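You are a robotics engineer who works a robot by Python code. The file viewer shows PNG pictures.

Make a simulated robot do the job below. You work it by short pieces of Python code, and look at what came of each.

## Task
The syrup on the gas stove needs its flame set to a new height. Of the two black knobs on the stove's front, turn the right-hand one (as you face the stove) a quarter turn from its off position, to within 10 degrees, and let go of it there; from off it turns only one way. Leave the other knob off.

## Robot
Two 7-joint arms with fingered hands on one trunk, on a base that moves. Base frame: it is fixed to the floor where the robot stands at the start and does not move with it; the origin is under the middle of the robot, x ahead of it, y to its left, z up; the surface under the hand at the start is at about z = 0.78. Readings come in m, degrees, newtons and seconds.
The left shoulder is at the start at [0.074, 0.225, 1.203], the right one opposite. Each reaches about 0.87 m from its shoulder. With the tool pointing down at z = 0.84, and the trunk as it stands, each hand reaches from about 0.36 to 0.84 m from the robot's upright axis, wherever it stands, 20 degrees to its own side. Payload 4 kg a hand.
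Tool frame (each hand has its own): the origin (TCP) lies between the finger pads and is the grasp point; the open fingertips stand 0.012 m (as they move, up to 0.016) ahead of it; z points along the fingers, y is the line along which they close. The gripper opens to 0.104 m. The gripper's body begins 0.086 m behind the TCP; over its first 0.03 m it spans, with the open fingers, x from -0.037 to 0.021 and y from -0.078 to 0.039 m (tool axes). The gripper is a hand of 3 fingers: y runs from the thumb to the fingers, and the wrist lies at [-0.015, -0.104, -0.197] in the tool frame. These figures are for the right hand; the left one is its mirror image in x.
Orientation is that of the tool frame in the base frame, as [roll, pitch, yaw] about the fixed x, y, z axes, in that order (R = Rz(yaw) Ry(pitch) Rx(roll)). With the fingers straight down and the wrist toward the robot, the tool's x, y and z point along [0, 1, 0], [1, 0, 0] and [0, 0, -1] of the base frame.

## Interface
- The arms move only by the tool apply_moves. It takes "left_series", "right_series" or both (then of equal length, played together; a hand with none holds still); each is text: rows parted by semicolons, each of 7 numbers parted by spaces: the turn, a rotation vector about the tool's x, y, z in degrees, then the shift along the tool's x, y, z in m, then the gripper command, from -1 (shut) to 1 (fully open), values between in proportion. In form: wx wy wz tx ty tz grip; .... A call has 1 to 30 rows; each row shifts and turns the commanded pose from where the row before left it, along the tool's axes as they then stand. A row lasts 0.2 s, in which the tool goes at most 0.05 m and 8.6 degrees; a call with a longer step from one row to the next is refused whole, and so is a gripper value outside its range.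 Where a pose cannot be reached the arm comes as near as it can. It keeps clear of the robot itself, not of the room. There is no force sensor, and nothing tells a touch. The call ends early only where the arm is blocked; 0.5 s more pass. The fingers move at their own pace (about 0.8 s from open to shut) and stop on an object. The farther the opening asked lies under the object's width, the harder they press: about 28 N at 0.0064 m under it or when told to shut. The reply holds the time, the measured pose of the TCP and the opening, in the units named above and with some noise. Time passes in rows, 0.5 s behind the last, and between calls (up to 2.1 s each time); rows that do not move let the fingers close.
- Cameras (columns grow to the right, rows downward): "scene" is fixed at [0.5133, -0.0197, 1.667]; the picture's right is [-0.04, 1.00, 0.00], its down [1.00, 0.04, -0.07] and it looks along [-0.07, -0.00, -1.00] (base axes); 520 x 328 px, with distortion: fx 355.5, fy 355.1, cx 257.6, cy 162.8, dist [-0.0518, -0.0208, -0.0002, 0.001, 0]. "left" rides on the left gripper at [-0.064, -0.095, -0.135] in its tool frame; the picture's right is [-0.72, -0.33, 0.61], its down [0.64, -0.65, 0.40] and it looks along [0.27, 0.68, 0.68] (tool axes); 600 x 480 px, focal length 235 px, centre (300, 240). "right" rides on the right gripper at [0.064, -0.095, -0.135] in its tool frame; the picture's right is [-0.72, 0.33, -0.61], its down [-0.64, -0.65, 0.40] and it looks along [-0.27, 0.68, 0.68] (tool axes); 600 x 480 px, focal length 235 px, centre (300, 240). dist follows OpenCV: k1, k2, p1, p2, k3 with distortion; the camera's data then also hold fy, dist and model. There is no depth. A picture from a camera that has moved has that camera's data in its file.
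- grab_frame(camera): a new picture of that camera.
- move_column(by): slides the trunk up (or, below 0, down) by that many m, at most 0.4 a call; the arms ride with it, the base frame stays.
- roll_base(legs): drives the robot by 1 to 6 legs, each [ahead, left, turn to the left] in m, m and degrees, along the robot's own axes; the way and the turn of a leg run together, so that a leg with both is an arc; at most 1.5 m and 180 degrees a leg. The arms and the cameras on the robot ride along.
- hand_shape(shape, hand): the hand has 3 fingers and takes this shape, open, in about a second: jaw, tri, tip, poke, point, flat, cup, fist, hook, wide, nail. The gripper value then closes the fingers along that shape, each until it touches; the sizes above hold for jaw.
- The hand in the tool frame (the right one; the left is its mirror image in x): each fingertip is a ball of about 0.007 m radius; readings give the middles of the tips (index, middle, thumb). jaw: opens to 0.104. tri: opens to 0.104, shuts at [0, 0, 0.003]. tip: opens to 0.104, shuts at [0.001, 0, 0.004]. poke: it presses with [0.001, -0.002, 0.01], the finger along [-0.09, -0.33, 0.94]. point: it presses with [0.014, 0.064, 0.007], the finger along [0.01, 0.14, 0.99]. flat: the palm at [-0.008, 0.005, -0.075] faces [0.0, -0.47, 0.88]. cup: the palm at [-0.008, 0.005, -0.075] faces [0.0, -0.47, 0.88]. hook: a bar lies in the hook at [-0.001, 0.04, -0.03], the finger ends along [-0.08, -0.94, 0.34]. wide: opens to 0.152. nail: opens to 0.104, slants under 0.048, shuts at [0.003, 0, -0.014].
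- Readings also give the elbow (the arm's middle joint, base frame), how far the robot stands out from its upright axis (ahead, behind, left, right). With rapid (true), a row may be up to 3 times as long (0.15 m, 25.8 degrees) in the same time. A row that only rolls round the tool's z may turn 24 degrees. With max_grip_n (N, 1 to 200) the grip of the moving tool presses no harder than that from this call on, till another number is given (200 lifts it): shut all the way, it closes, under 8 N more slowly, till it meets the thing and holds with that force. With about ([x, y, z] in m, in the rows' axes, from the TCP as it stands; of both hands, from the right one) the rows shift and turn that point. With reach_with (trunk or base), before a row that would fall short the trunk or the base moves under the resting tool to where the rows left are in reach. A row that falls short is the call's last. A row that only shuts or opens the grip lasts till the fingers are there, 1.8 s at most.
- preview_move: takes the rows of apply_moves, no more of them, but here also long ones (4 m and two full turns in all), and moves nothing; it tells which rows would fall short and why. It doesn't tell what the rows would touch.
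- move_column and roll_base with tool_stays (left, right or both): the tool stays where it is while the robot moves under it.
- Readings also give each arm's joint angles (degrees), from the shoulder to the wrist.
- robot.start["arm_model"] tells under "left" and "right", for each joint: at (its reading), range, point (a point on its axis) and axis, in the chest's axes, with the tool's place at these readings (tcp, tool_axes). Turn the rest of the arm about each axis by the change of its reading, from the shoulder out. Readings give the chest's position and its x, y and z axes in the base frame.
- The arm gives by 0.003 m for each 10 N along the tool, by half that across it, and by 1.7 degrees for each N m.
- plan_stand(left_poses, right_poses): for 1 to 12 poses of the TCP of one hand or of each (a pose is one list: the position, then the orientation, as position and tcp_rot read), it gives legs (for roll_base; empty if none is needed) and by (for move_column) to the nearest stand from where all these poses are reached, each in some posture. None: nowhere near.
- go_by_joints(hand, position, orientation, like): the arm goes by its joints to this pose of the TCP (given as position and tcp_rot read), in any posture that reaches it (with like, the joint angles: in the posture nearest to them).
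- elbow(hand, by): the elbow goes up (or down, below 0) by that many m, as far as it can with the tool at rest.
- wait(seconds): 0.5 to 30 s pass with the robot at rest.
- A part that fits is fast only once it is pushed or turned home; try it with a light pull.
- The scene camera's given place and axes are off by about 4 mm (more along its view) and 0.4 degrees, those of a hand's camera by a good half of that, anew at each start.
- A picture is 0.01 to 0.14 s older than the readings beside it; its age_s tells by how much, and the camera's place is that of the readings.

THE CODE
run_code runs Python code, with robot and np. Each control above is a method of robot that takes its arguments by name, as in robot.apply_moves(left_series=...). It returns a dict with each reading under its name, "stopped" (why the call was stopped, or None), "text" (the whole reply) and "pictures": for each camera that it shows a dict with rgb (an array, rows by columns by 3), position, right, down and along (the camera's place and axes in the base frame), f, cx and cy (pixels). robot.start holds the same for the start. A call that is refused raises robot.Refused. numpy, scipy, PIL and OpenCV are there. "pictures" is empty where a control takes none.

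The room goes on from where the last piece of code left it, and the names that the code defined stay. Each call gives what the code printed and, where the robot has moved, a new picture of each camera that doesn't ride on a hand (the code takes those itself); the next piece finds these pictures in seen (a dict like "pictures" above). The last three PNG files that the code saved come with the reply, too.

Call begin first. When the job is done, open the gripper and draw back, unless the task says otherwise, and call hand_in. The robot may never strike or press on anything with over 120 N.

Request:
begin()

```text
The code runs in /workdir/runs/start0.
time_s: 0.0
left_position: [0.436, 0.1887, 0.9606]
left_tcp_rot: [-179.8, 0.0, 90.0]
left_grip_width: 0.1038
left_shape: jaw
left_fingertips: [[-0.0066, 0.0583, 0.0028], [0.011, 0.0591, 0.004], [0.0003, -0.0592, 0.0025]]
left_joint angles: [10.1, 12.1, -6.0, 143.0, 6.9, -114.4, 16.4]
left_elbow: [0.1577, 0.2866, 0.9005]
right_position: [0.5874, -0.1694, 1.0496]
right_tcp_rot: [-179.9, 0.1, 90.1]
right_grip_width: 0.1036
right_shape: jaw
right_fingertips: [[0.0071, 0.0579, 0.0032], [-0.0109, 0.0597, 0.0036], [-0.0001, -0.0594, 0.0022]]
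right_joint angles: [51.6, 51.5, -32.3, 114.2, 47.5, -94.8, 52.9]
right_elbow: [0.3172, -0.4235, 1.1175]
trunk travel left (down, up): [-0.618, 0.322]
robot x, y, heading: [-0.0019, -0.0018, -0.1]
stands out: [0.664, 0.347, 0.345, 0.505]
chest position: [0.001, -0.0005, 1.2017]
chest axes: [[1.0, 0.0, -0.0022], [0.0, 1.0, 0.0004], [0.0022, -0.0004, 1.0]]
at 0 s; pictures: scene
```

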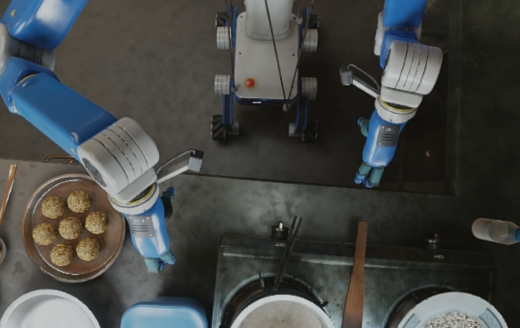

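```python
from PIL import Image
import cv2, json
print(robot.start.keys())
print(robot.start['arm_model'])
def save(p,name,s=2):
    im=Image.fromarray(p['rgb'].astype(np.uint8))
    im=im.resize((im.width*s,im.height*s),Image.LANCZOS); im.save(name)
P={}
for c in ['scene','left','right']:
    r=robot.grab_frame(camera=c)
    P[c]=r['pictures'][c]
    print(c,{k:v for k,v in P[c].items() if k!='rgb'})
    save(P[c],c+'.png',3 if c=='scene' else 2)
```

```text
dict_keys(['stopped', 'text', 'time_s', 'left_position', 'left_tcp_rot', 'left_grip_width', 'left_shape', 'left_fingertips', 'left_joint angles', 'left_elbow', 'right_position', 'right_tcp_rot', 'right_grip_width', 'right_shape', 'right_fingertips', 'right_joint angles', 'right_elbow', 'trunk travel left (down, up)', 'robot x, y, heading', 'stands out', 'chest position', 'chest axes', 'pictures', 'arm_model'])
{'left': {'at': [10.11, 12.11, -6.01, 143.03, 6.94, -114.41, 16.37], 'range': [[-66.0, 170.0], [-23.0, 147.0], [-147.0, 147.0], [2.0, 144.0], [-164.0, 164.0], [-115.0, 115.0], [-172.0, 172.0]], 'point': [[0.0673, 0.1554, 0.001], [0.0709, 0.2253, 0.0013], [0.0879, 0.245, -0.0912], [0.1569, 0.2863, -0.3024], [0.2292, 0.26, -0.2284], [0.3263, 0.2043, -0.0418], [0.3595, 0.2043, -0.0856]], 'axis': [[0.0007, -0.9554, -0.2952], [0.9841, -0.0518, 0.1699], [-0.177, -0.2048, 0.9627], [-0.1181, -0.9666, -0.2274], [-0.4461, 0.2562, -0.8575], [-0.2245, -0.9595, -0.1699], [-0.6045, 0.0004, 0.7966]], 'slides': [False, False, False, False, False, False, False], 'tcp': [0.4314, 0.1891, -0.2387], 'tool_axes': [[0.0, 1.0, -0.0004], [1.0, 0.0, 0.0034], [0.0034, -0.0004, -1.0]]}, 'right': {'at': [51.63, 51.49, -32.29, 114.19, 47.51, -94.76, 52.94], 'range': [[-66.0, 170.0], [-23.0, 147.0], [-147.0, 147.0], [2.0, 144.0], [-164.0,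 164.0], [-115.0, 115.0], [-172.0, 172.0]], 'point': [[0.0673, -0.1546, 0.0011], [0.0835, -0.2222, 0.0086], [0.1458, -0.2885, -0.0222], [0.3138, -0.4262, -0.0845], [0.3847, -0.3567, -0.0454], [0.4777, -0.1835, 0.0479], [0.511, -0.1835, 0.0041]], 'axis': [[-0.0007, -0.9552, 0.2959], [-0.619, -0.232, -0.7503], [0.6484, -0.6901, -0.3216], [-0.0439, -0.4556, 0.8891], [0.4277, 0.7957, 0.4289], [0.6361, -0.602, 0.4826], [0.6045, 0.0001, -0.7966]], 'slides': [False, False, False, False, False, False, False], 'tcp': [0.5828, -0.1684, -0.149], 'tool_axes': [[-0.0008, 1.0, -0.0004], [1.0, 0.0008, 0.0034], [0.0034, -0.0004, -1.0]]}}
scene {'position': array([ 0.5133, -0.0197,  1.667 ]), 'right': array([-0.0364,  0.9993,  0.    ]), 'down': array([ 0.9971,  0.0364, -0.0664]), 'along': array([-0.0664, -0.0024, -0.9978]), 'f': 355.5, 'cx': 257.6, 'cy': 162.8, 'fy': 355.1, 'dist': array([-0.0518, -0.0208, -0.0002,  0.001 ,  0.    ]), 'model': 'radial', 'age_s': 0.078}
left {'position': array([0.3415, 0.1255, 1.0953]), 'right': array([-0.3259, -0.7185, -0.6145]), 'down': array([-0.6527,  0.6412, -0.4035]), 'along': array([ 0.684 ,  0.2696, -0.6779]), 'f': 235.2, 'cx': 300.0, 'cy': 240.0, 'age_s': 0.053}
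right {'position': array([ 0.4936, -0.1041,  1.1842]), 'right': array([ 0.3274, -0.7196,  0.6124]), 'down': array([-0.6532, -0.6406, -0.4037]), 'along': array([ 0.6828, -0.2678, -0.6798]), 'f': 235.2, 'cx': 300.0, 'cy': 240.0, 'age_s': 0.038}
at 0 s; pictures: scene.png, left.png, right.png
```

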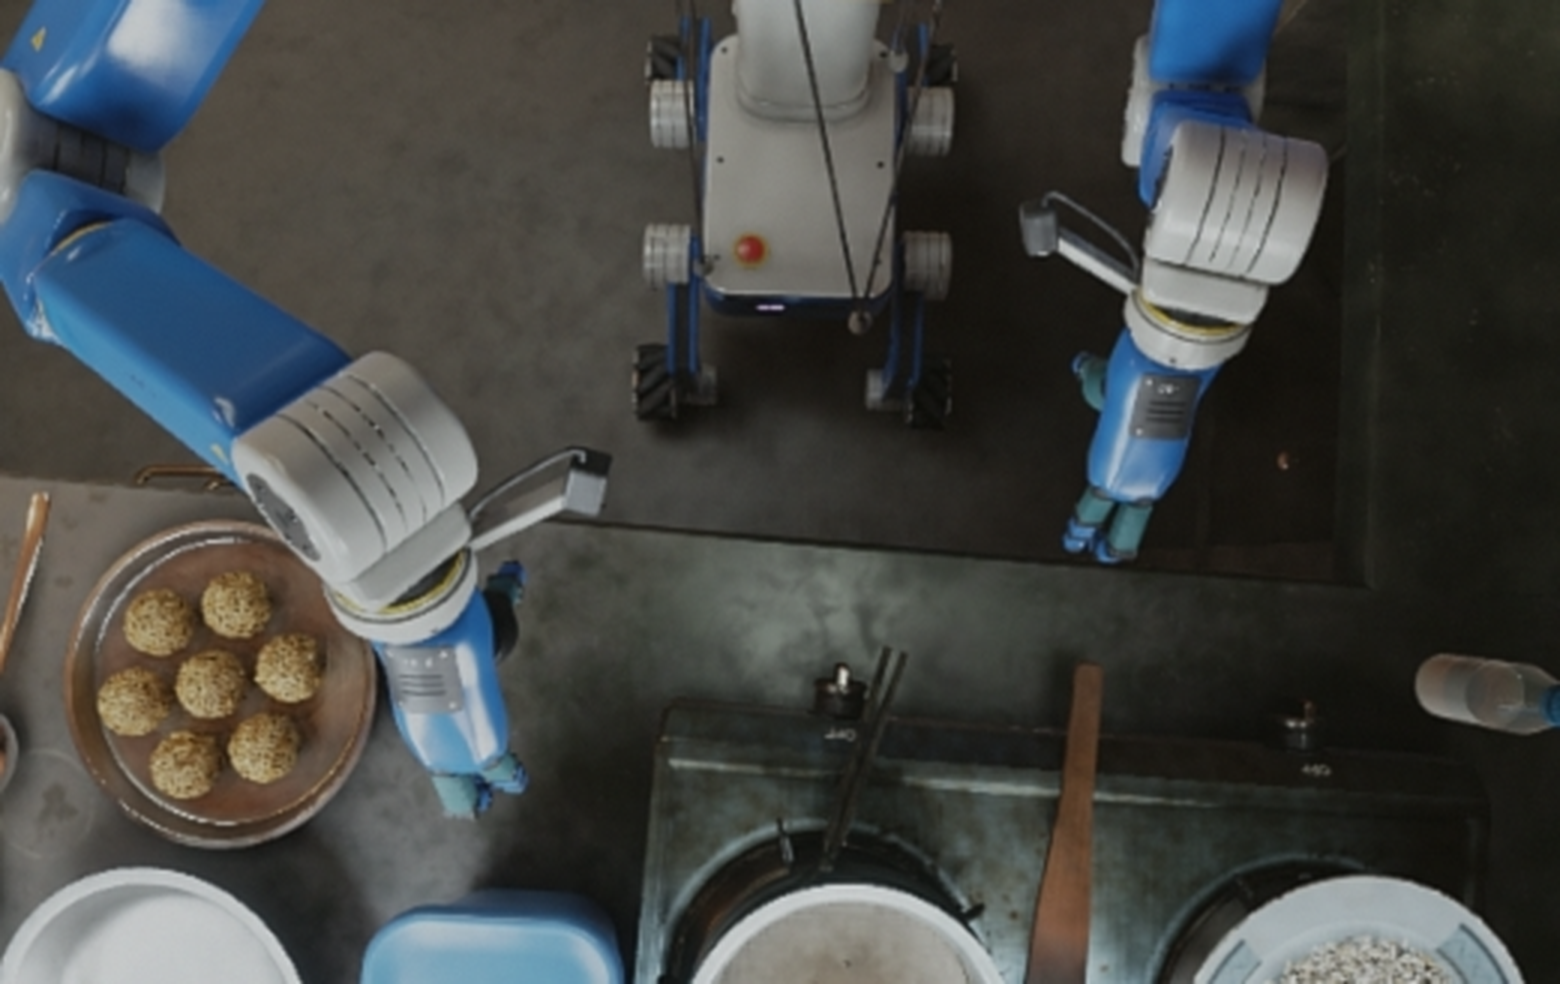

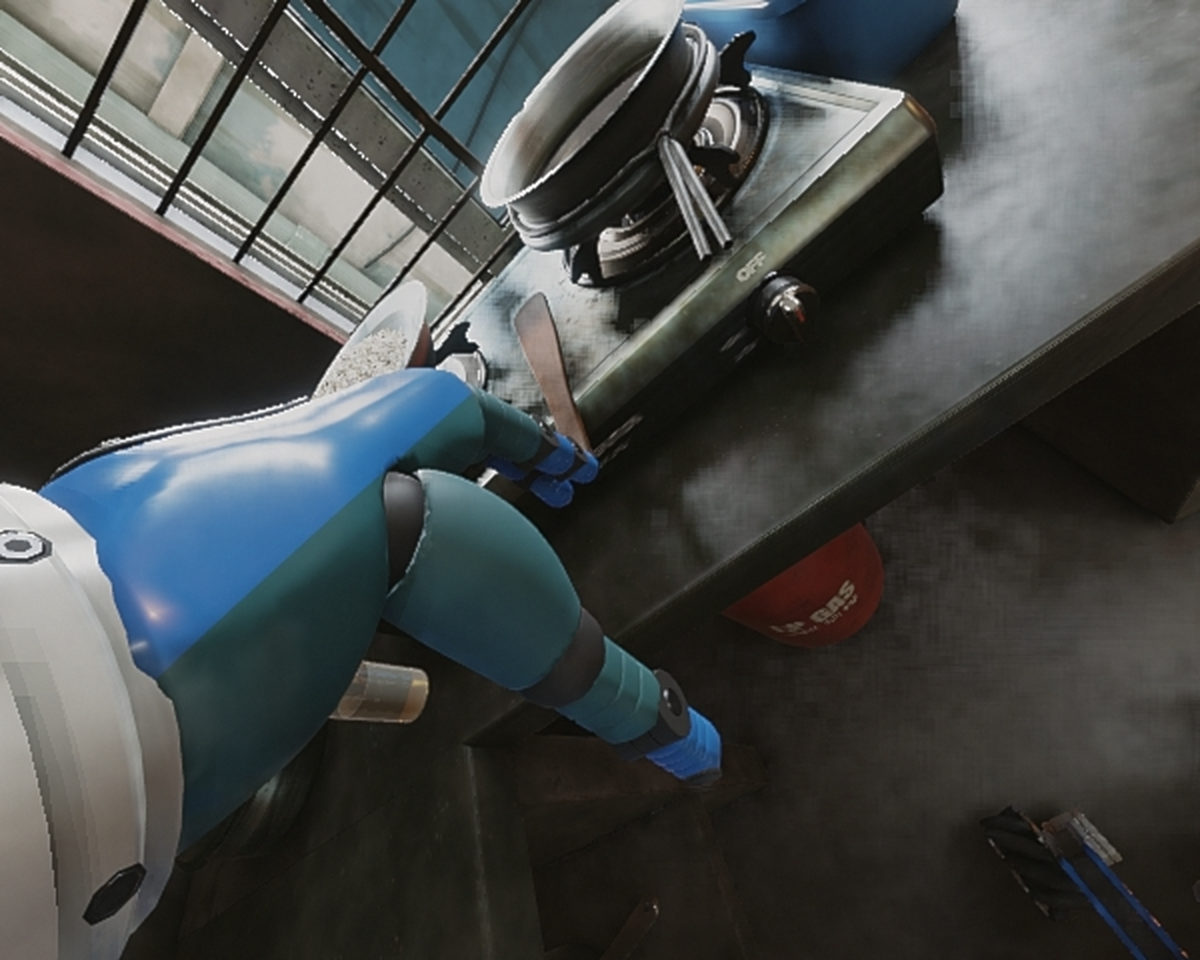

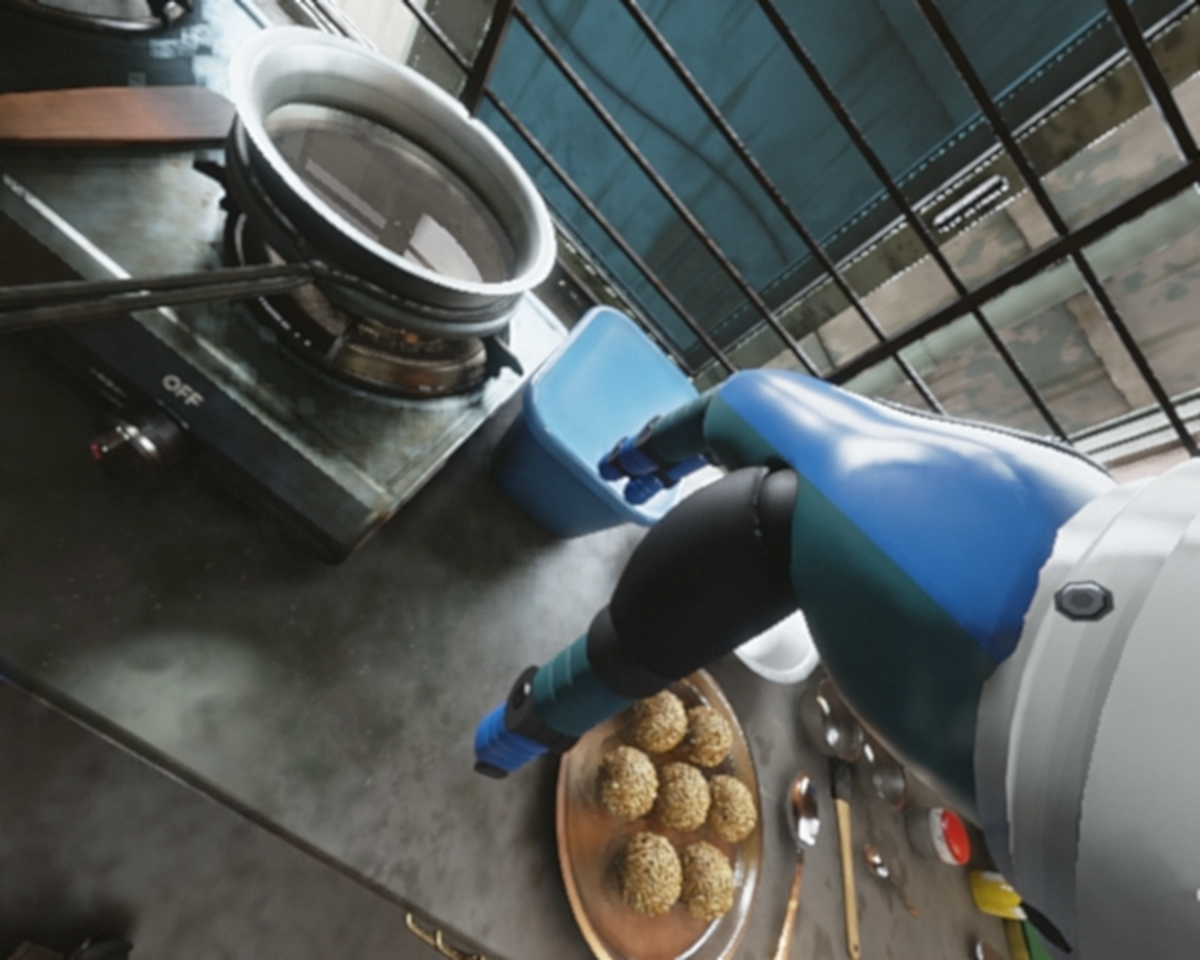

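```python
from scipy.spatial.transform import Rotation as Rot
def crop(p,box,name,s=8,gamma=0.6):
    a=(np.clip(p['rgb']/255.,0,1)**gamma*255).astype(np.uint8)
    im=Image.fromarray(a).crop(box)
    im=im.resize((im.width*s,im.height*s),Image.BICUBIC); im.save(name)
def ray(p,u,v):
    x=(u-p['cx'])/p['f']; y=(v-p['cy'])/p.get('fy',p['f'])
    if 'dist' in p:
        K=np.array([[p['f'],0,p['cx']],[0,p['fy'],p['cy']],[0,0,1]])
        x,y=cv2.undistortPoints(np.array([[[u,v]]],float),K,np.array(p['dist']))[0,0]
    d=p['along']+x*p['right']+y*p['down']
    return np.array(p['position']),d/np.linalg.norm(d)
def tri(obs):
    A=np.zeros((3,3));b=np.zeros(3);R=[]
    for p,u,v in obs:
        o,d=ray(p,u,v);M=np.eye(3)-np.outer(d,d);A+=M;b+=M@o;R.append((o,M))
    X=np.linalg.solve(A,b)
    return X.round(4),[round(float(np.linalg.norm(M@(X-o))),4) for o,M in R]
def proj(p,X):
    d=np.array(X)-p['position']; z=d@p['along']; x=d@p['right']/z; y=d@p['down']/z
    if 'dist' in p:
        k=p['dist']; r2=x*x+y*y; s=1+k[0]*r2+k[1]*r2*r2
        x,y=x*s+2*k[2]*x*y+k[3]*(r2+2*x*x), y*s+k[2]*(r2+2*y*y)+2*k[3]*x*y
    return np.array([p['cx']+p['f']*x,p['cy']+p.get('fy',p['f'])*y])
def onz(p,u,v,z):
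    o,d=ray(p,u,v); return (o+d*(z-o[2])/d[2]).round(4)
crop(P['scene'],(250,200,330,270),'a.png',12)
crop(P['left'],(340,100,440,200),'b.png',10)
crop(P['right'],(20,160,120,260),'c.png',10)
```

```text
at 0 s; pictures: a.png, b.png, c.png
```

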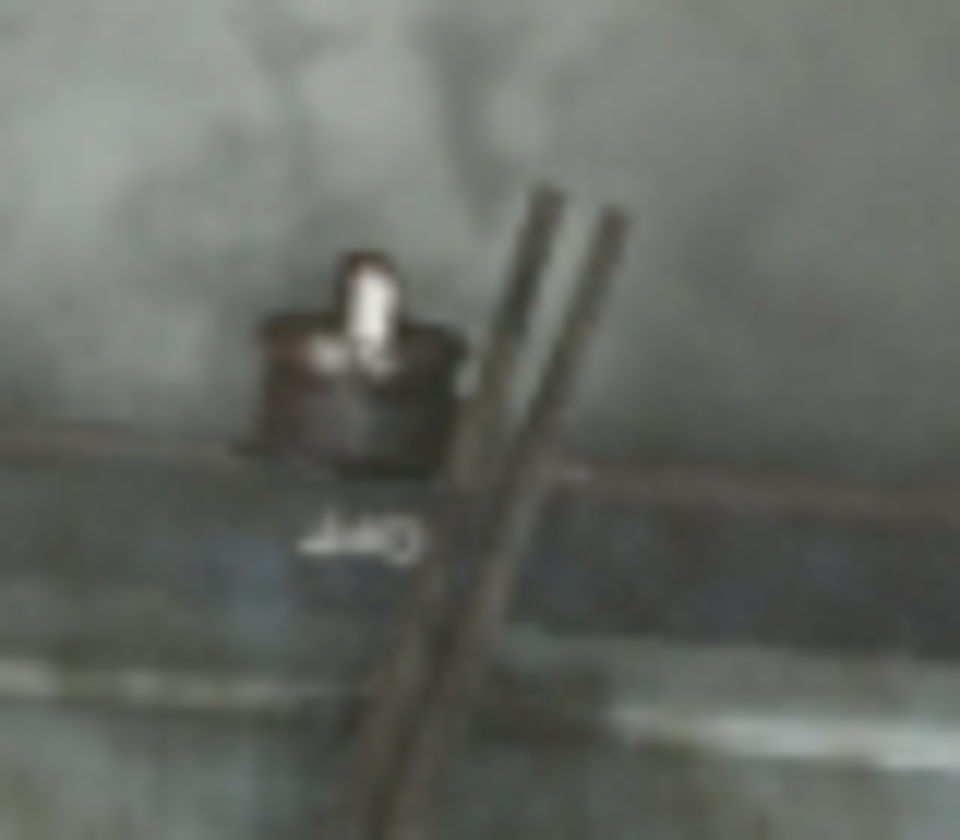

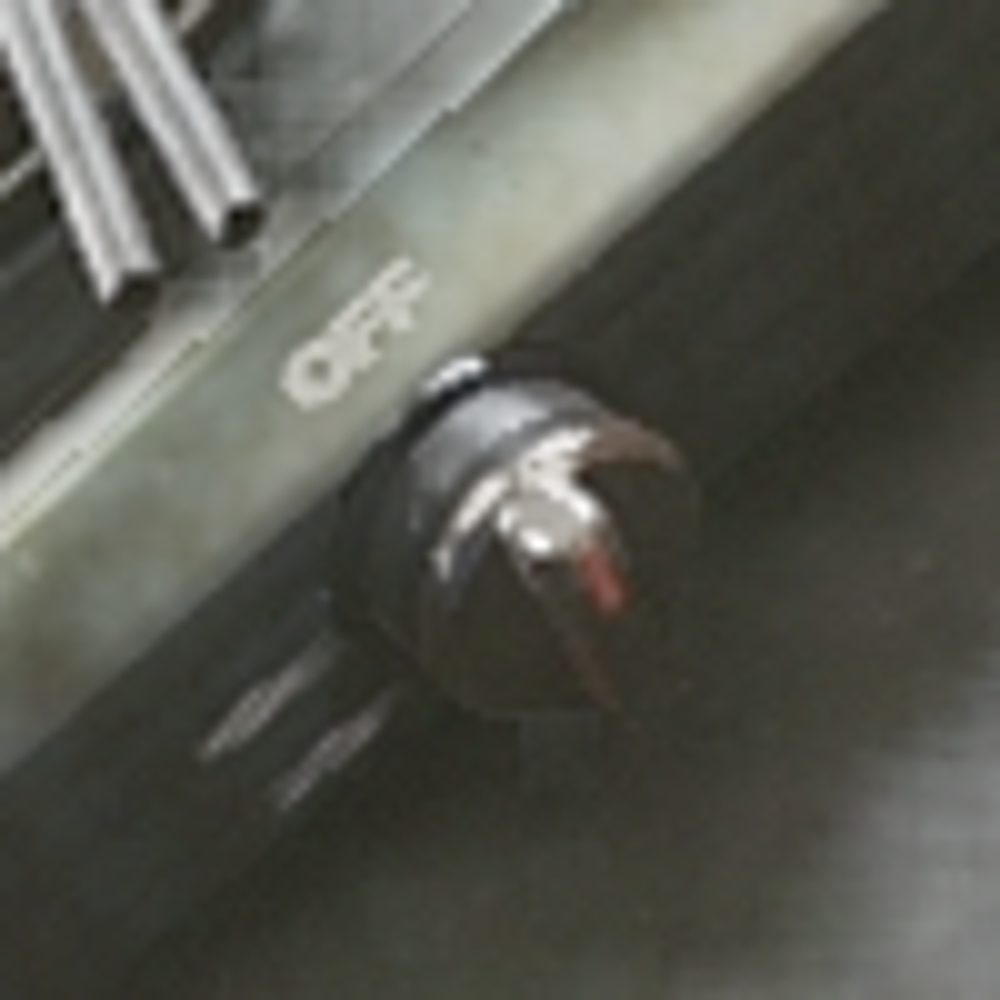

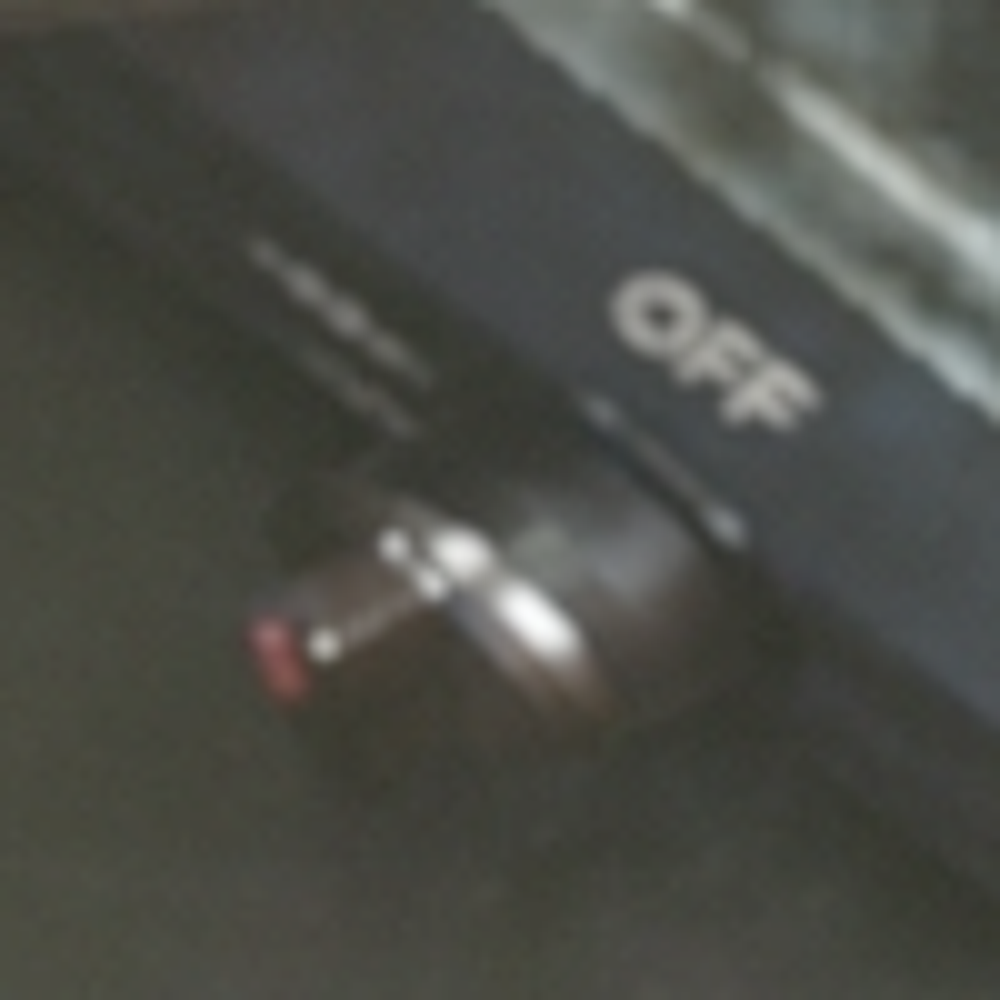

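```python
S,L,R=P['scene'],P['left'],P['right']
print('OFF',tri([(S,250+362/12,200+540/12),(L,340+35.5,100+33.5),(R,20+71.5,160+35.5)]))
print('red',tri([(L,340+60,100+58),(R,20+27.8,160+66)]), tri([(S,250+368/12,200+255/12),(L,340+60,100+58),(R,20+27.8,160+66)]))
print('tong1',tri([(S,250+548/12,200+190/12),(L,340+24.2,100+22.2)]))
print('tong2',tri([(S,250+615/12,200+210/12),(L,340+13.5,100+28.8)]))
print('tong at pot',tri([(S,828/3,868/3),(L,665/2,140/2),(R,315/2,272/2)]))
print('spat end',tri([(S,1088/3,665/3),(L,585/2,455/2)]))
print('stove corner',tri([(S,668/3,745/3),(L,905/2,92/2),(R,388/2,515/2)]))
print('stove corner low',tri([(S,672/3,703/3),(L,935/2,125/2),(R,345/2,560/2)]))
for z in [0.78]:
    print(onz(S,550/3,520/3,z),onz(S,1370/3,585/3,z),onz(L,1200/2,240/2,z),onz(L,620/2,635/2,z),onz(R,0,665/2,z),onz(R,400/2,905/2,z))
print(onz(S,1300/3,715/3,0.83))
```

```text
OFF (array([0.6433, 0.0373, 0.8551]), [0.0013, 0.0016, 0.0014])
red (array([0.5927, 0.0406, 0.835 ]), [0.0007, 0.0007]) (array([0.5924, 0.0392, 0.8354]), [0.0025, 0.0019, 0.0007])
tong1 (array([0.5712, 0.062 , 0.9343]), [0.0017, 0.0017])
tong2 (array([0.5741, 0.0736, 0.9358]), [0.002, 0.002])
tong at pot (array([0.7193, 0.0258, 0.9337]), [0.0019, 0.0013, 0.0028])
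spat end (array([0.5824, 0.2121, 0.8851]), [0.0012, 0.0012])
stove corner (array([ 0.653 , -0.0973,  0.8651]), [0.0048, 0.0012, 0.0043])
stove corner low (array([ 0.6227, -0.0952,  0.8489]), [0.0038, 0.0044, 0.0079])
[ 0.4875 -0.2066  0.78  ] [0.5177 0.4846 0.78  ] [ 0.4925 -0.119   0.78  ] [0.5129 0.2951 0.78  ] [ 0.4957 -0.0047  0.78  ] [ 0.4792 -0.2716  0.78  ]
[0.6216 0.3999 0.83  ]
at 0 s; pictures: none, as the robot has not moved
```

```python
from scipy.optimize import least_squares
AM=robot.start['arm_model']
def fk(hand,q,st,allp=False):
    m=AM[hand]; T=np.eye(4); pts=[]
    for i in range(7):
        a=np.array(m['axis'][i]);a/=np.linalg.norm(a);p=np.array(m['point'][i])
        pts.append(T[:3,:3]@p+T[:3,3])
        Ri=Rot.from_rotvec(a*np.radians(q[i]-m['at'][i])).as_matrix()
        Ti=np.eye(4);Ti[:3,:3]=Ri;Ti[:3,3]=p-Ri@p;T=T@Ti
    C=np.array(st['chest axes']).T;c=np.array(st['chest position'])
    pos=c+C@(T[:3,:3]@np.array(m['tcp'])+T[:3,3]);Rm=C@T[:3,:3]@np.array(m['tool_axes']).T
    if allp: return pos,Rm,[c+C@p for p in pts]
    return pos,Rm
def rpy(Rm): return Rot.from_matrix(Rm).as_euler('xyz',degrees=True)
def Rof(e): return Rot.from_euler('xyz',e,degrees=True).as_matrix()
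def rv(v): return Rot.from_rotvec(np.radians(np.array(v,float))).as_matrix()
def ik(hand,pos,Rm,st,q0,w=0.002):
    rg=np.array(AM[hand]['range']);mid=rg.mean(1);half=(rg[:,1]-rg[:,0])/2
    def f(q):
        p,Rr=fk(hand,q,st)
        return np.r_[(p-pos)*10,Rot.from_matrix(Rr@Rm.T).as_rotvec()*2,w*10*((q-mid)/half)**3]
    s=least_squares(f,np.clip(q0,rg[:,0]+1,rg[:,1]-1),bounds=(rg[:,0],rg[:,1]))
    return s.x,np.linalg.norm(s.fun[:6])
st=robot.start
print(fk('left',st['left_joint angles'],st))
yaw=-2.3
ax=rv([0,0,yaw])@np.array([1.,0,0])
R0=rv([0,0,yaw])@np.array([[0,0,-1],[0,1,0],[1,0,0]],float).T
K=np.array([0.600,0.039,0.825])
for hand in ['left','right']:
  for dy in [0,-0.15,-0.3]:
    s2=dict(st);s2['chest position']=np.array(st['chest position'])+[0,dy,0]
    q=np.array(st[hand+'_joint angles'])
    print(hand,dy)
    for a in [0,45,90]:
        Rm=rv(-ax*a)@R0
        q,e=ik(hand,K,Rm,s2,q)
        print('  ',a,q.round(0),round(e,4),fk(hand,q,s2,True)[2][3].round(3))
print(robot.plan_stand(left_poses=[list(K)+list(rpy(rv(-ax*a)@R0)) for a in [0,45,90]])['text'])
```

```text
(array([0.43197107, 0.18883927, 0.96197472]), array([[-1.29641732e-03,  1.00000696e+00,  9.00655976e-04],
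       [ 9.99999304e-01,  1.29434489e-03, -1.80655541e-04],
       [-1.81821680e-04,  9.00421248e-04, -1.00000794e+00]]))
left 0
   0 [  7. -12. -31.  76. -90. -67. 172.] 0.4006 [0.131 0.139 0.899]
   45 [ -2. -23. -17.  92. -61. -49. 172.] 0.3838 [0.089 0.092 0.911]
   90 [ -4. -23.  -9.  99. -16. -44. 172.] 0.2563 [0.081 0.096 0.908]
left -0.15
   0 [  6.   8. -32.  80.  97.  67.  10.] 0.0 [0.131 0.103 0.888]
   45 [  2.   7. -25.  97. 131.  59.  14.] 0.0001 [0.11  0.102 0.885]
   90 [  1.  13. -21. 104. 164.  51.  32.] 0.1815 [0.102 0.135 0.889]
left -0.3
   0 [ -0.  16. -15.  85.  97.  49.  13.] 0.0 [0.095 0.006 0.893]
   45 [ -2.  21. -12. 100. 148.  48.   9.] 0.0003 [0.086 0.033 0.9  ]
   90 [  57.   72. -104.  105.  164.   40.  121.] 0.0006 [0.259 0.19  1.17 ]
right 0
   0 [ 30.  25. -68.  85. -78. -32.  30.] 0.0 [ 0.246 -0.319  0.948]
   45 [ 33.  22. -65.  93. -19. -46. -59.] 0.0 [ 0.265 -0.304  0.955]
   90 [ 47.  14. -76.  85.  -5. -78. -89.] 0.0001 [ 0.322 -0.242  0.994]
right -0.15
   0 [ 43.   2. -79.  62. -69. -42.  30.] 0.0001 [ 0.292 -0.333  0.967]
   45 [ 51.   1. -80.  68. -18. -52. -42.] 0.0001 [ 0.32  -0.314  0.999]
   90 [ 63. -14. -86.  49.   7. -72. -80.] 0.0003 [ 0.318 -0.226  1.045]
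right -0.3
   0 [ 57. -23. -90.  28. -60. -38.  44.] 0.3076 [ 0.274 -0.339  1.026]
   45 [ 66. -23. -90.  34.  -5. -38. -31.] 0.3245 [ 0.293 -0.329  1.059]
   90 [ 71. -23. -90.  37.  19. -56. -81.] 0.7344 [ 0.301 -0.323  1.079]
solution.py:74: UserWarning: Gimbal lock detected. Setting third angle to zero since it is not possible to uniquely determine all angles.
legs: []
by: -0.1
at 0 s; pictures: scene
```

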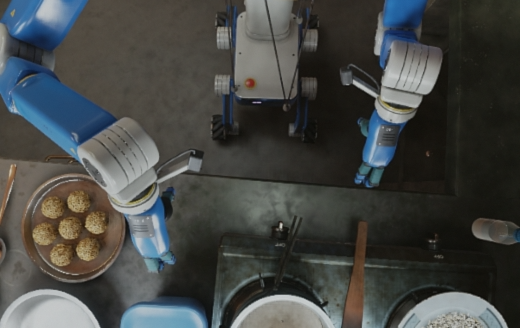

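```python
import warnings; warnings.filterwarnings('ignore')
cur={h:(np.array(st[h+'_position']),Rof(st[h+'_tcp_rot'])) for h in ['left','right']}
grip={'left':1.0,'right':1.0}
last=st
def rows_for(p0,Rm0,way,g,step=0.03,astep=6):
    rows=[];p=np.array(p0,float);Rm=Rm0.copy()
    for (p1,R1) in way:
        p1=np.array(p1,float)
        w=Rot.from_matrix(Rm.T@R1).as_rotvec(degrees=True)
        n=int(max(1,np.ceil(np.linalg.norm(p1-p)/step),np.ceil(np.linalg.norm(w)/astep)))
        dp=(p1-p)/n
        for i in range(n):
            rows.append(list(w/n)+list(Rm.T@dp)+[g]); Rm=Rm@rv(w/n)
        p=p1
    return rows
def txt(rows): return '; '.join(' '.join('%.5f'%v for v in r) for r in rows)
def report(r,hand):
    global last
    last=r
    for h in ['left','right']: cur[h]=(np.array(r[h+'_position']),Rof(r[h+'_tcp_rot']))
    print('stopped:',r['stopped'],'| t',r['time_s'],hand,r[hand+'_position'],r[hand+'_tcp_rot'],'w',r[hand+'_grip_width'],'q',r[hand+'_joint angles'],'elbow',r[hand+'_elbow'],'chest',r['chest position'])
def move(hand,way,g=None,step=0.03,astep=6,prev=False,**kw):
    if g is None: g=grip[hand]
    rows=rows_for(*cur[hand],way,g,step,astep)
    if prev:
        r=robot.preview_move(**{hand+'_series':txt(rows)}); print(r['text']); return r
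    grip[hand]=g
    for i in range(0,len(rows),30):
        r=robot.apply_moves(**{hand+'_series':txt(rows[i:i+30])},**kw); report(r,hand)
        if r['stopped']: print(r['text']); break
    print('  err',(cur[hand][0]-way[-1][0]).round(4),Rot.from_matrix(cur[hand][1]@way[-1][1].T).as_rotvec(degrees=True).round(1))
    return r
def grab(c): return robot.grab_frame(camera=c)['pictures'][c]
Rdown=np.array([[0,1,0],[1,0,0],[0,0,-1]],float).T
Rl=rv([0,-35,0])@Rdown
print(Rl.round(2))
move('left',[([0.48,0.16,0.88],Rl)],g=-0.8,prev=True)
```

```text
[[ 0.    0.82  0.57]
 [ 1.    0.    0.  ]
 [ 0.    0.57 -0.82]]
every row is in reach
left fingertips at the last pose, as now bent (base frame): [[0.528, 0.154, 0.912], [0.53, 0.171, 0.912], [0.432, 0.16, 0.846]]
at 0 s; pictures: scene
```

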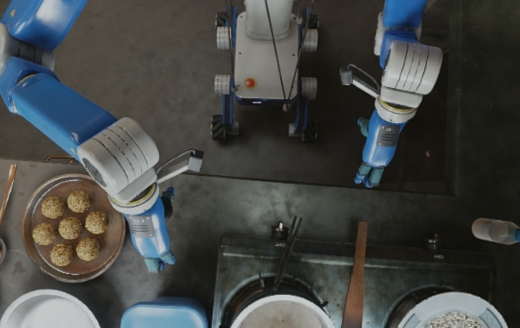

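```python
r=move('left',[([0.48,0.16,0.88],Rl)],g=-0.8)
L1=grab('left');print(L1['position'])
crop(L1,(0,0,600,480),'a.png',2)
u,v=proj(L1,K).astype(int);print(u,v)
crop(L1,(u-50,v-50,u+50,v+50),'b.png',10,0.5)
```

```text
stopped: None | t 1.8 left [0.4805, 0.1596, 0.8805] [144.9, -0.1, 89.9] w 0.0126 q [-18.8, 11.6, -20.6, 132.5, -22.5, -43.4, 26.9] elbow [-0.0147, 0.2761, 0.8958] chest [0.001, -0.0005, 1.2017]
  err [ 0.0005 -0.0004  0.0005] [ 0.1 -0.1 -0.1]
[0.3246 0.0972 0.9362]
426 202
at 2 s; pictures: scene, a.png, b.png
```

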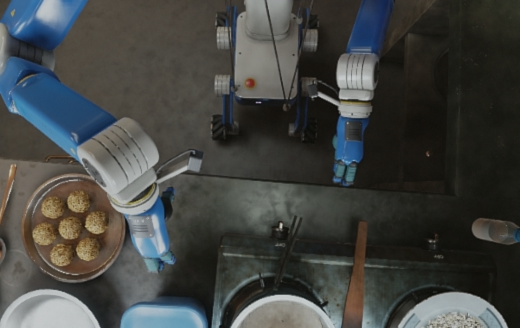

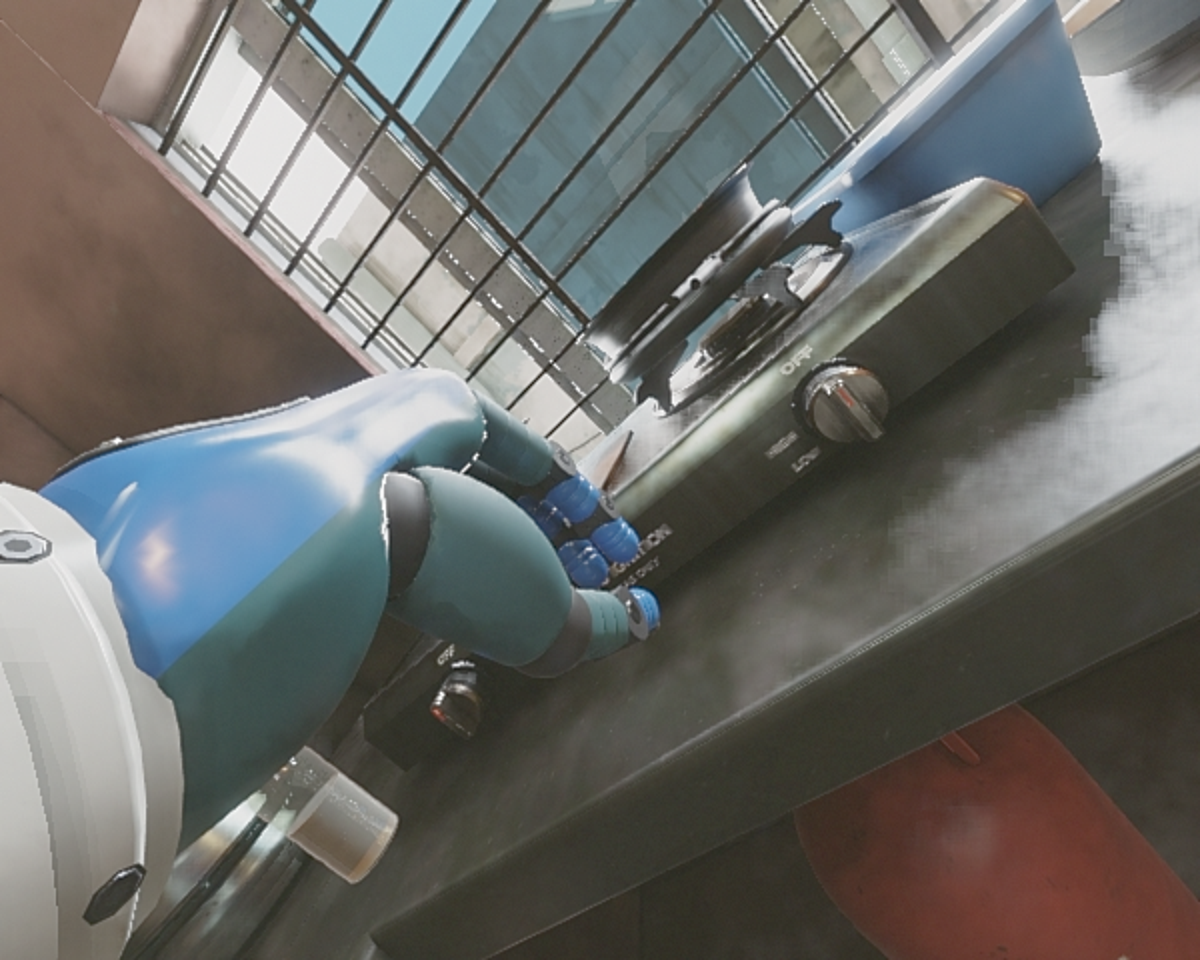

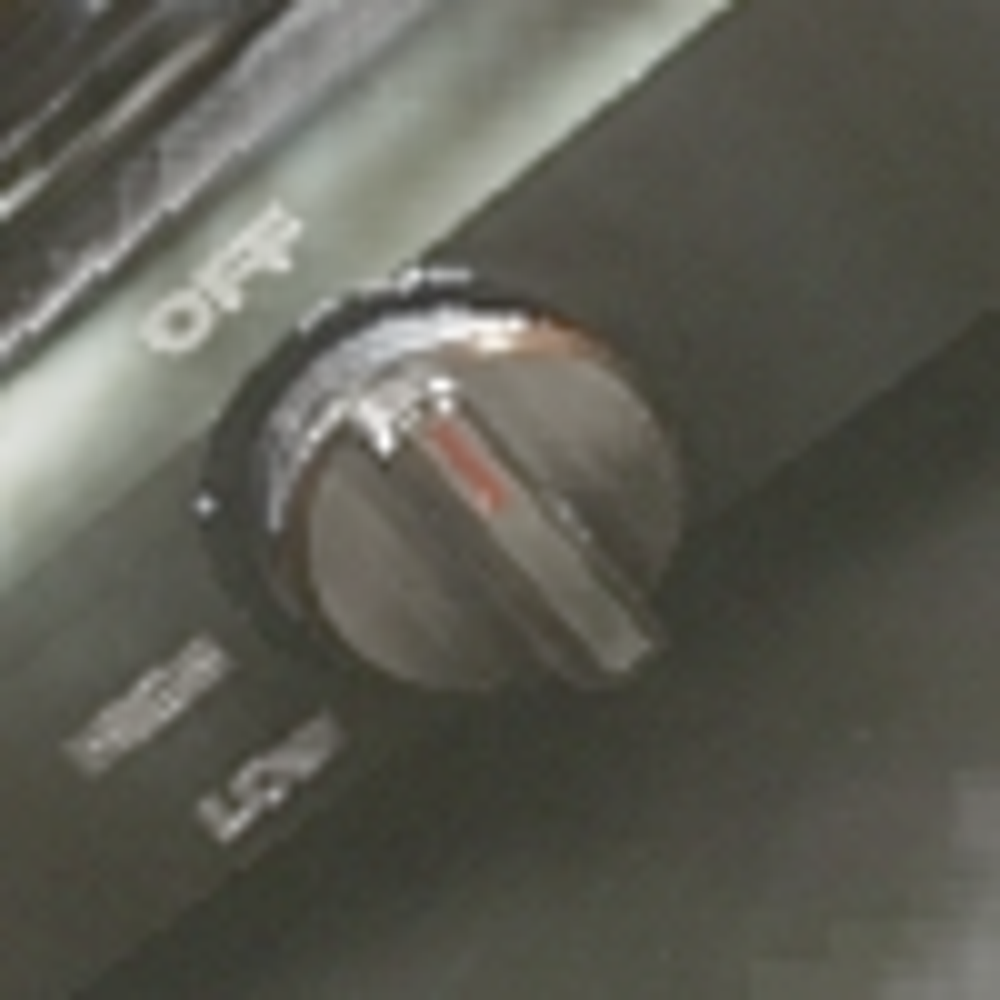

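```python
Rl2=rv([0,-50,0])@Rdown
r=move('left',[([0.53,0.125,0.84],Rl2)])
L2=grab('left');print(L2['position'])
crop(L2,(0,0,600,480),'a.png',2)
u,v=proj(L2,K).astype(int);print(u,v)
crop(L2,(u-50,v-50,u+50,v+50),'b.png',10,0.5)
```

```text
stopped: None | t 3.5 left [0.5288, 0.1262, 0.841] [130.1, 0.3, 90.2] w 0.0096 q [-18.8, -1.7, -18.1, 112.0, -60.2, -13.7, 54.1] elbow [-0.0042, 0.2034, 0.8889] chest [0.0018, -0.0013, 1.2013]
  err [-0.0012  0.0012  0.001 ] [-0.3  0.1  0.2]
[0.3631 0.0618 0.8575]
407 222
at 4 s; pictures: scene, a.png, b.png
```

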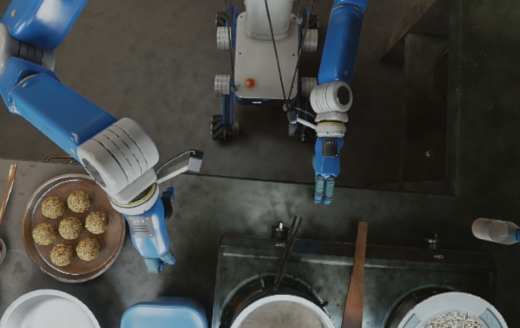

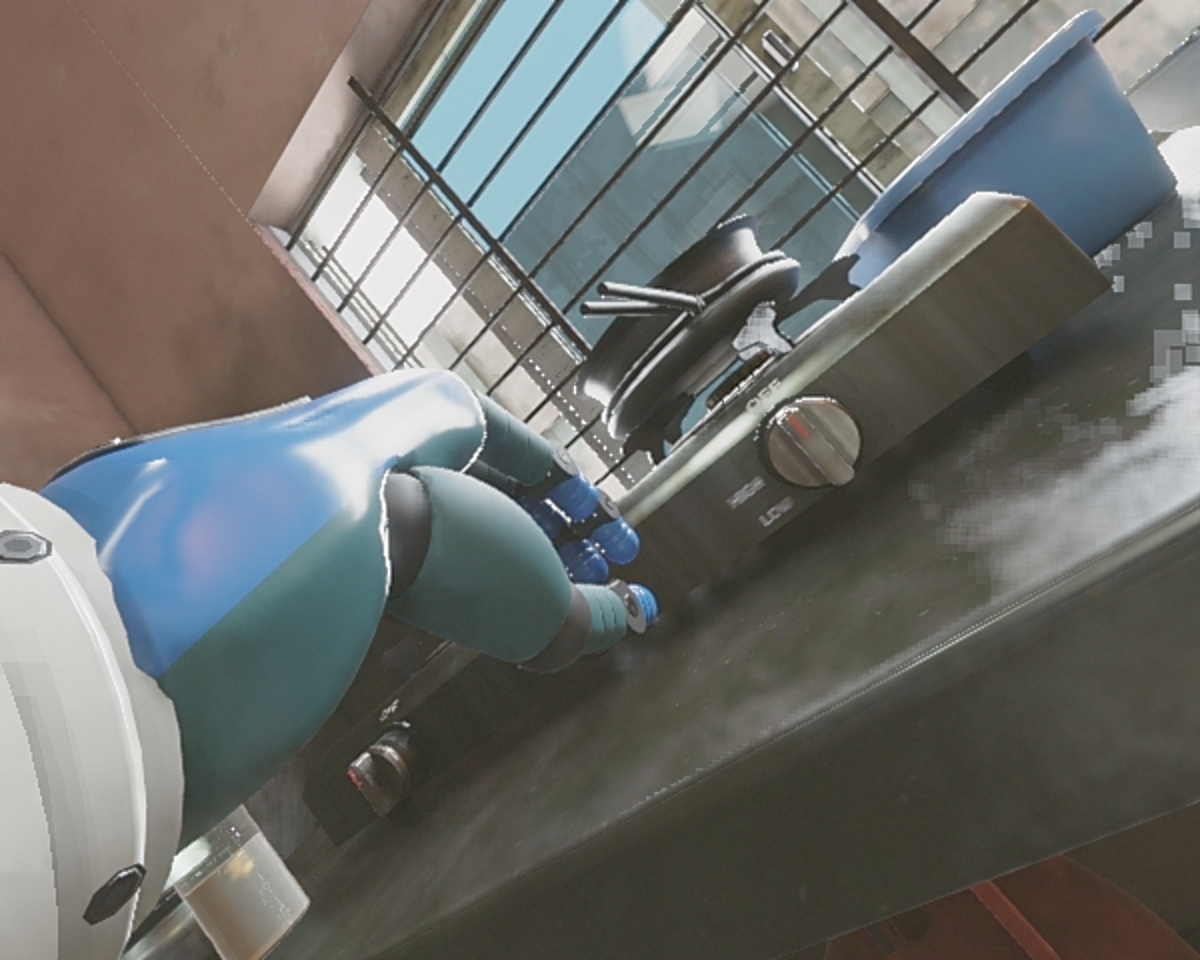

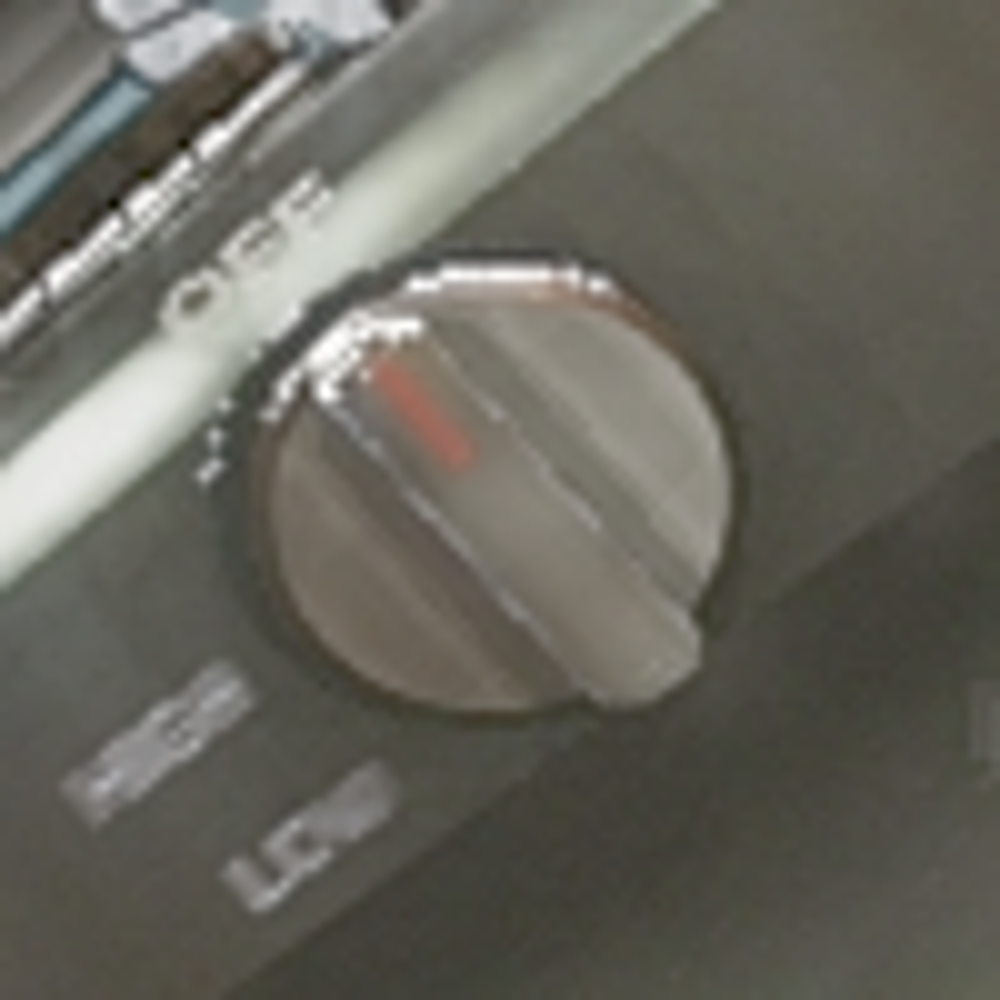

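```python
# pixel-centre convention: crop coordinates are edge-based
red=tri([(L,340+60,100+58),(R,20+27.8,160+66),(L1,376+46.7,152+46.5),(L2,357+42.2,172+41.2)]);print('red',red)
print('OFF',tri([(S,250+362/12,200+540/12),(L,340+35.5,100+33.5),(R,20+71.5,160+35.5),(L1,376+22.5,152+28),(L2,357+24.8,172+25.5)]))
print('HIGH',tri([(L,340+27,100+70),(R,20+34,160+31.5),(L1,376+15.3,152+70.5),(L2,357+16,172+74.3)]))
print('LOW',tri([(L,340+33.5,100+75),(R,20+36,160+39),(L1,376+27,152+78),(L2,357+31,172+83.8)]))
print('corner bottom',tri([(L,943/2,192/2),(L1,1075/2,268/2),(L2,1112/2,285/2)]))
print('corner top',tri([(L,935/2,125/2),(L1,1027/2,196/2),(L2,1027/2,200/2),(R,345/2,560/2)]))
print('left OFF',tri([(S,1316/3,770/3),(L1,447/2,655/2),(L2,390/2,710/2)]))
# counter edge as a line: planes through each camera
def plane(p,a,b):
    o,d1=ray(p,*a);_,d2=ray(p,*b);n=np.cross(d1,d2);n/=np.linalg.norm(n);return n,n@o
pl=[plane(S,(550/3,522/3),(1370/3,587/3)),plane(L,(1200/2,243/2),(620/2,637/2)),plane(L1,(1200/2,452/2),(372/2,935/2)),plane(L2,(1200/2,500/2),(640/2,803/2)),plane(R,(0,667/2),(400/2,905/2))]
for y in [-0.1,0.04,0.2]:
    A=np.array([[n[0],n[2]] for n,d in pl]);b=np.array([d-n[1]*y for n,d in pl]);s=np.linalg.lstsq(A,b,rcond=None)[0];print('edge',y,s.round(4),(A@s-b).round(4))
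left=np.cross([0,0,1],ax)
def rect(p,C,half=0.05,n=500,gamma=0.5):
    t=np.linspace(-half,half,n);U,V=np.meshgrid(t,t)
    X=np.array(C)-U[...,None]*left-V[...,None]*np.array([0,0,1.])
    d=X-p['position'];z=d@p['along']
    mu=p['cx']+p['f']*(d@p['right'])/z-0.5;mv=p['cy']+p['f']*(d@p['down'])/z-0.5
    a=(np.clip(p['rgb']/255.,0,1)**gamma*255).astype(np.uint8)
    return cv2.remap(a,mu.astype(np.float32),mv.astype(np.float32),cv2.INTER_CUBIC)
def cross(im):
    im=im.copy();n=im.shape[0]
    im[n//2,::6]=(0,255,0);im[::6,n//2]=(0,255,0);return im
C=np.array([red[0][0],red[0][1],0.824])
Image.fromarray(np.hstack([cross(rect(p,C)) for p in [L,L1,L2]])).save('a.png')
```

```text
red (array([0.5923, 0.0406, 0.8358]), [0.0008, 0.0008, 0.0013, 0.0014])
OFF (array([0.6428, 0.0375, 0.8562]), [0.0017, 0.0014, 0.0016, 0.0015, 0.0017])
HIGH (array([0.6336, 0.0786, 0.8216]), [0.0009, 0.0017, 0.0014, 0.0014])
LOW (array([0.6329, 0.0748, 0.8044]), [0.0008, 0.0011, 0.0017, 0.0013])
corner bottom (array([ 0.6288, -0.0961,  0.796 ]), [0.0015, 0.0006, 0.0016])
corner top (array([ 0.6223, -0.0952,  0.848 ]), [0.0052, 0.0028, 0.0012, 0.0073])
left OFF (array([0.6584, 0.4012, 0.8566]), [0.0018, 0.0016, 0.0017])
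edge -0.1 [0.4919 0.7773] [-0.0018 -0.0013  0.0004  0.0003 -0.0026]
edge 0.04 [0.4989 0.7781] [-0.001  -0.0009  0.0012 -0.0006 -0.0013]
edge 0.2 [0.5069 0.7789] [-0.     -0.0004  0.0022 -0.0017  0.0003]
at 4 s; pictures: a.png
```

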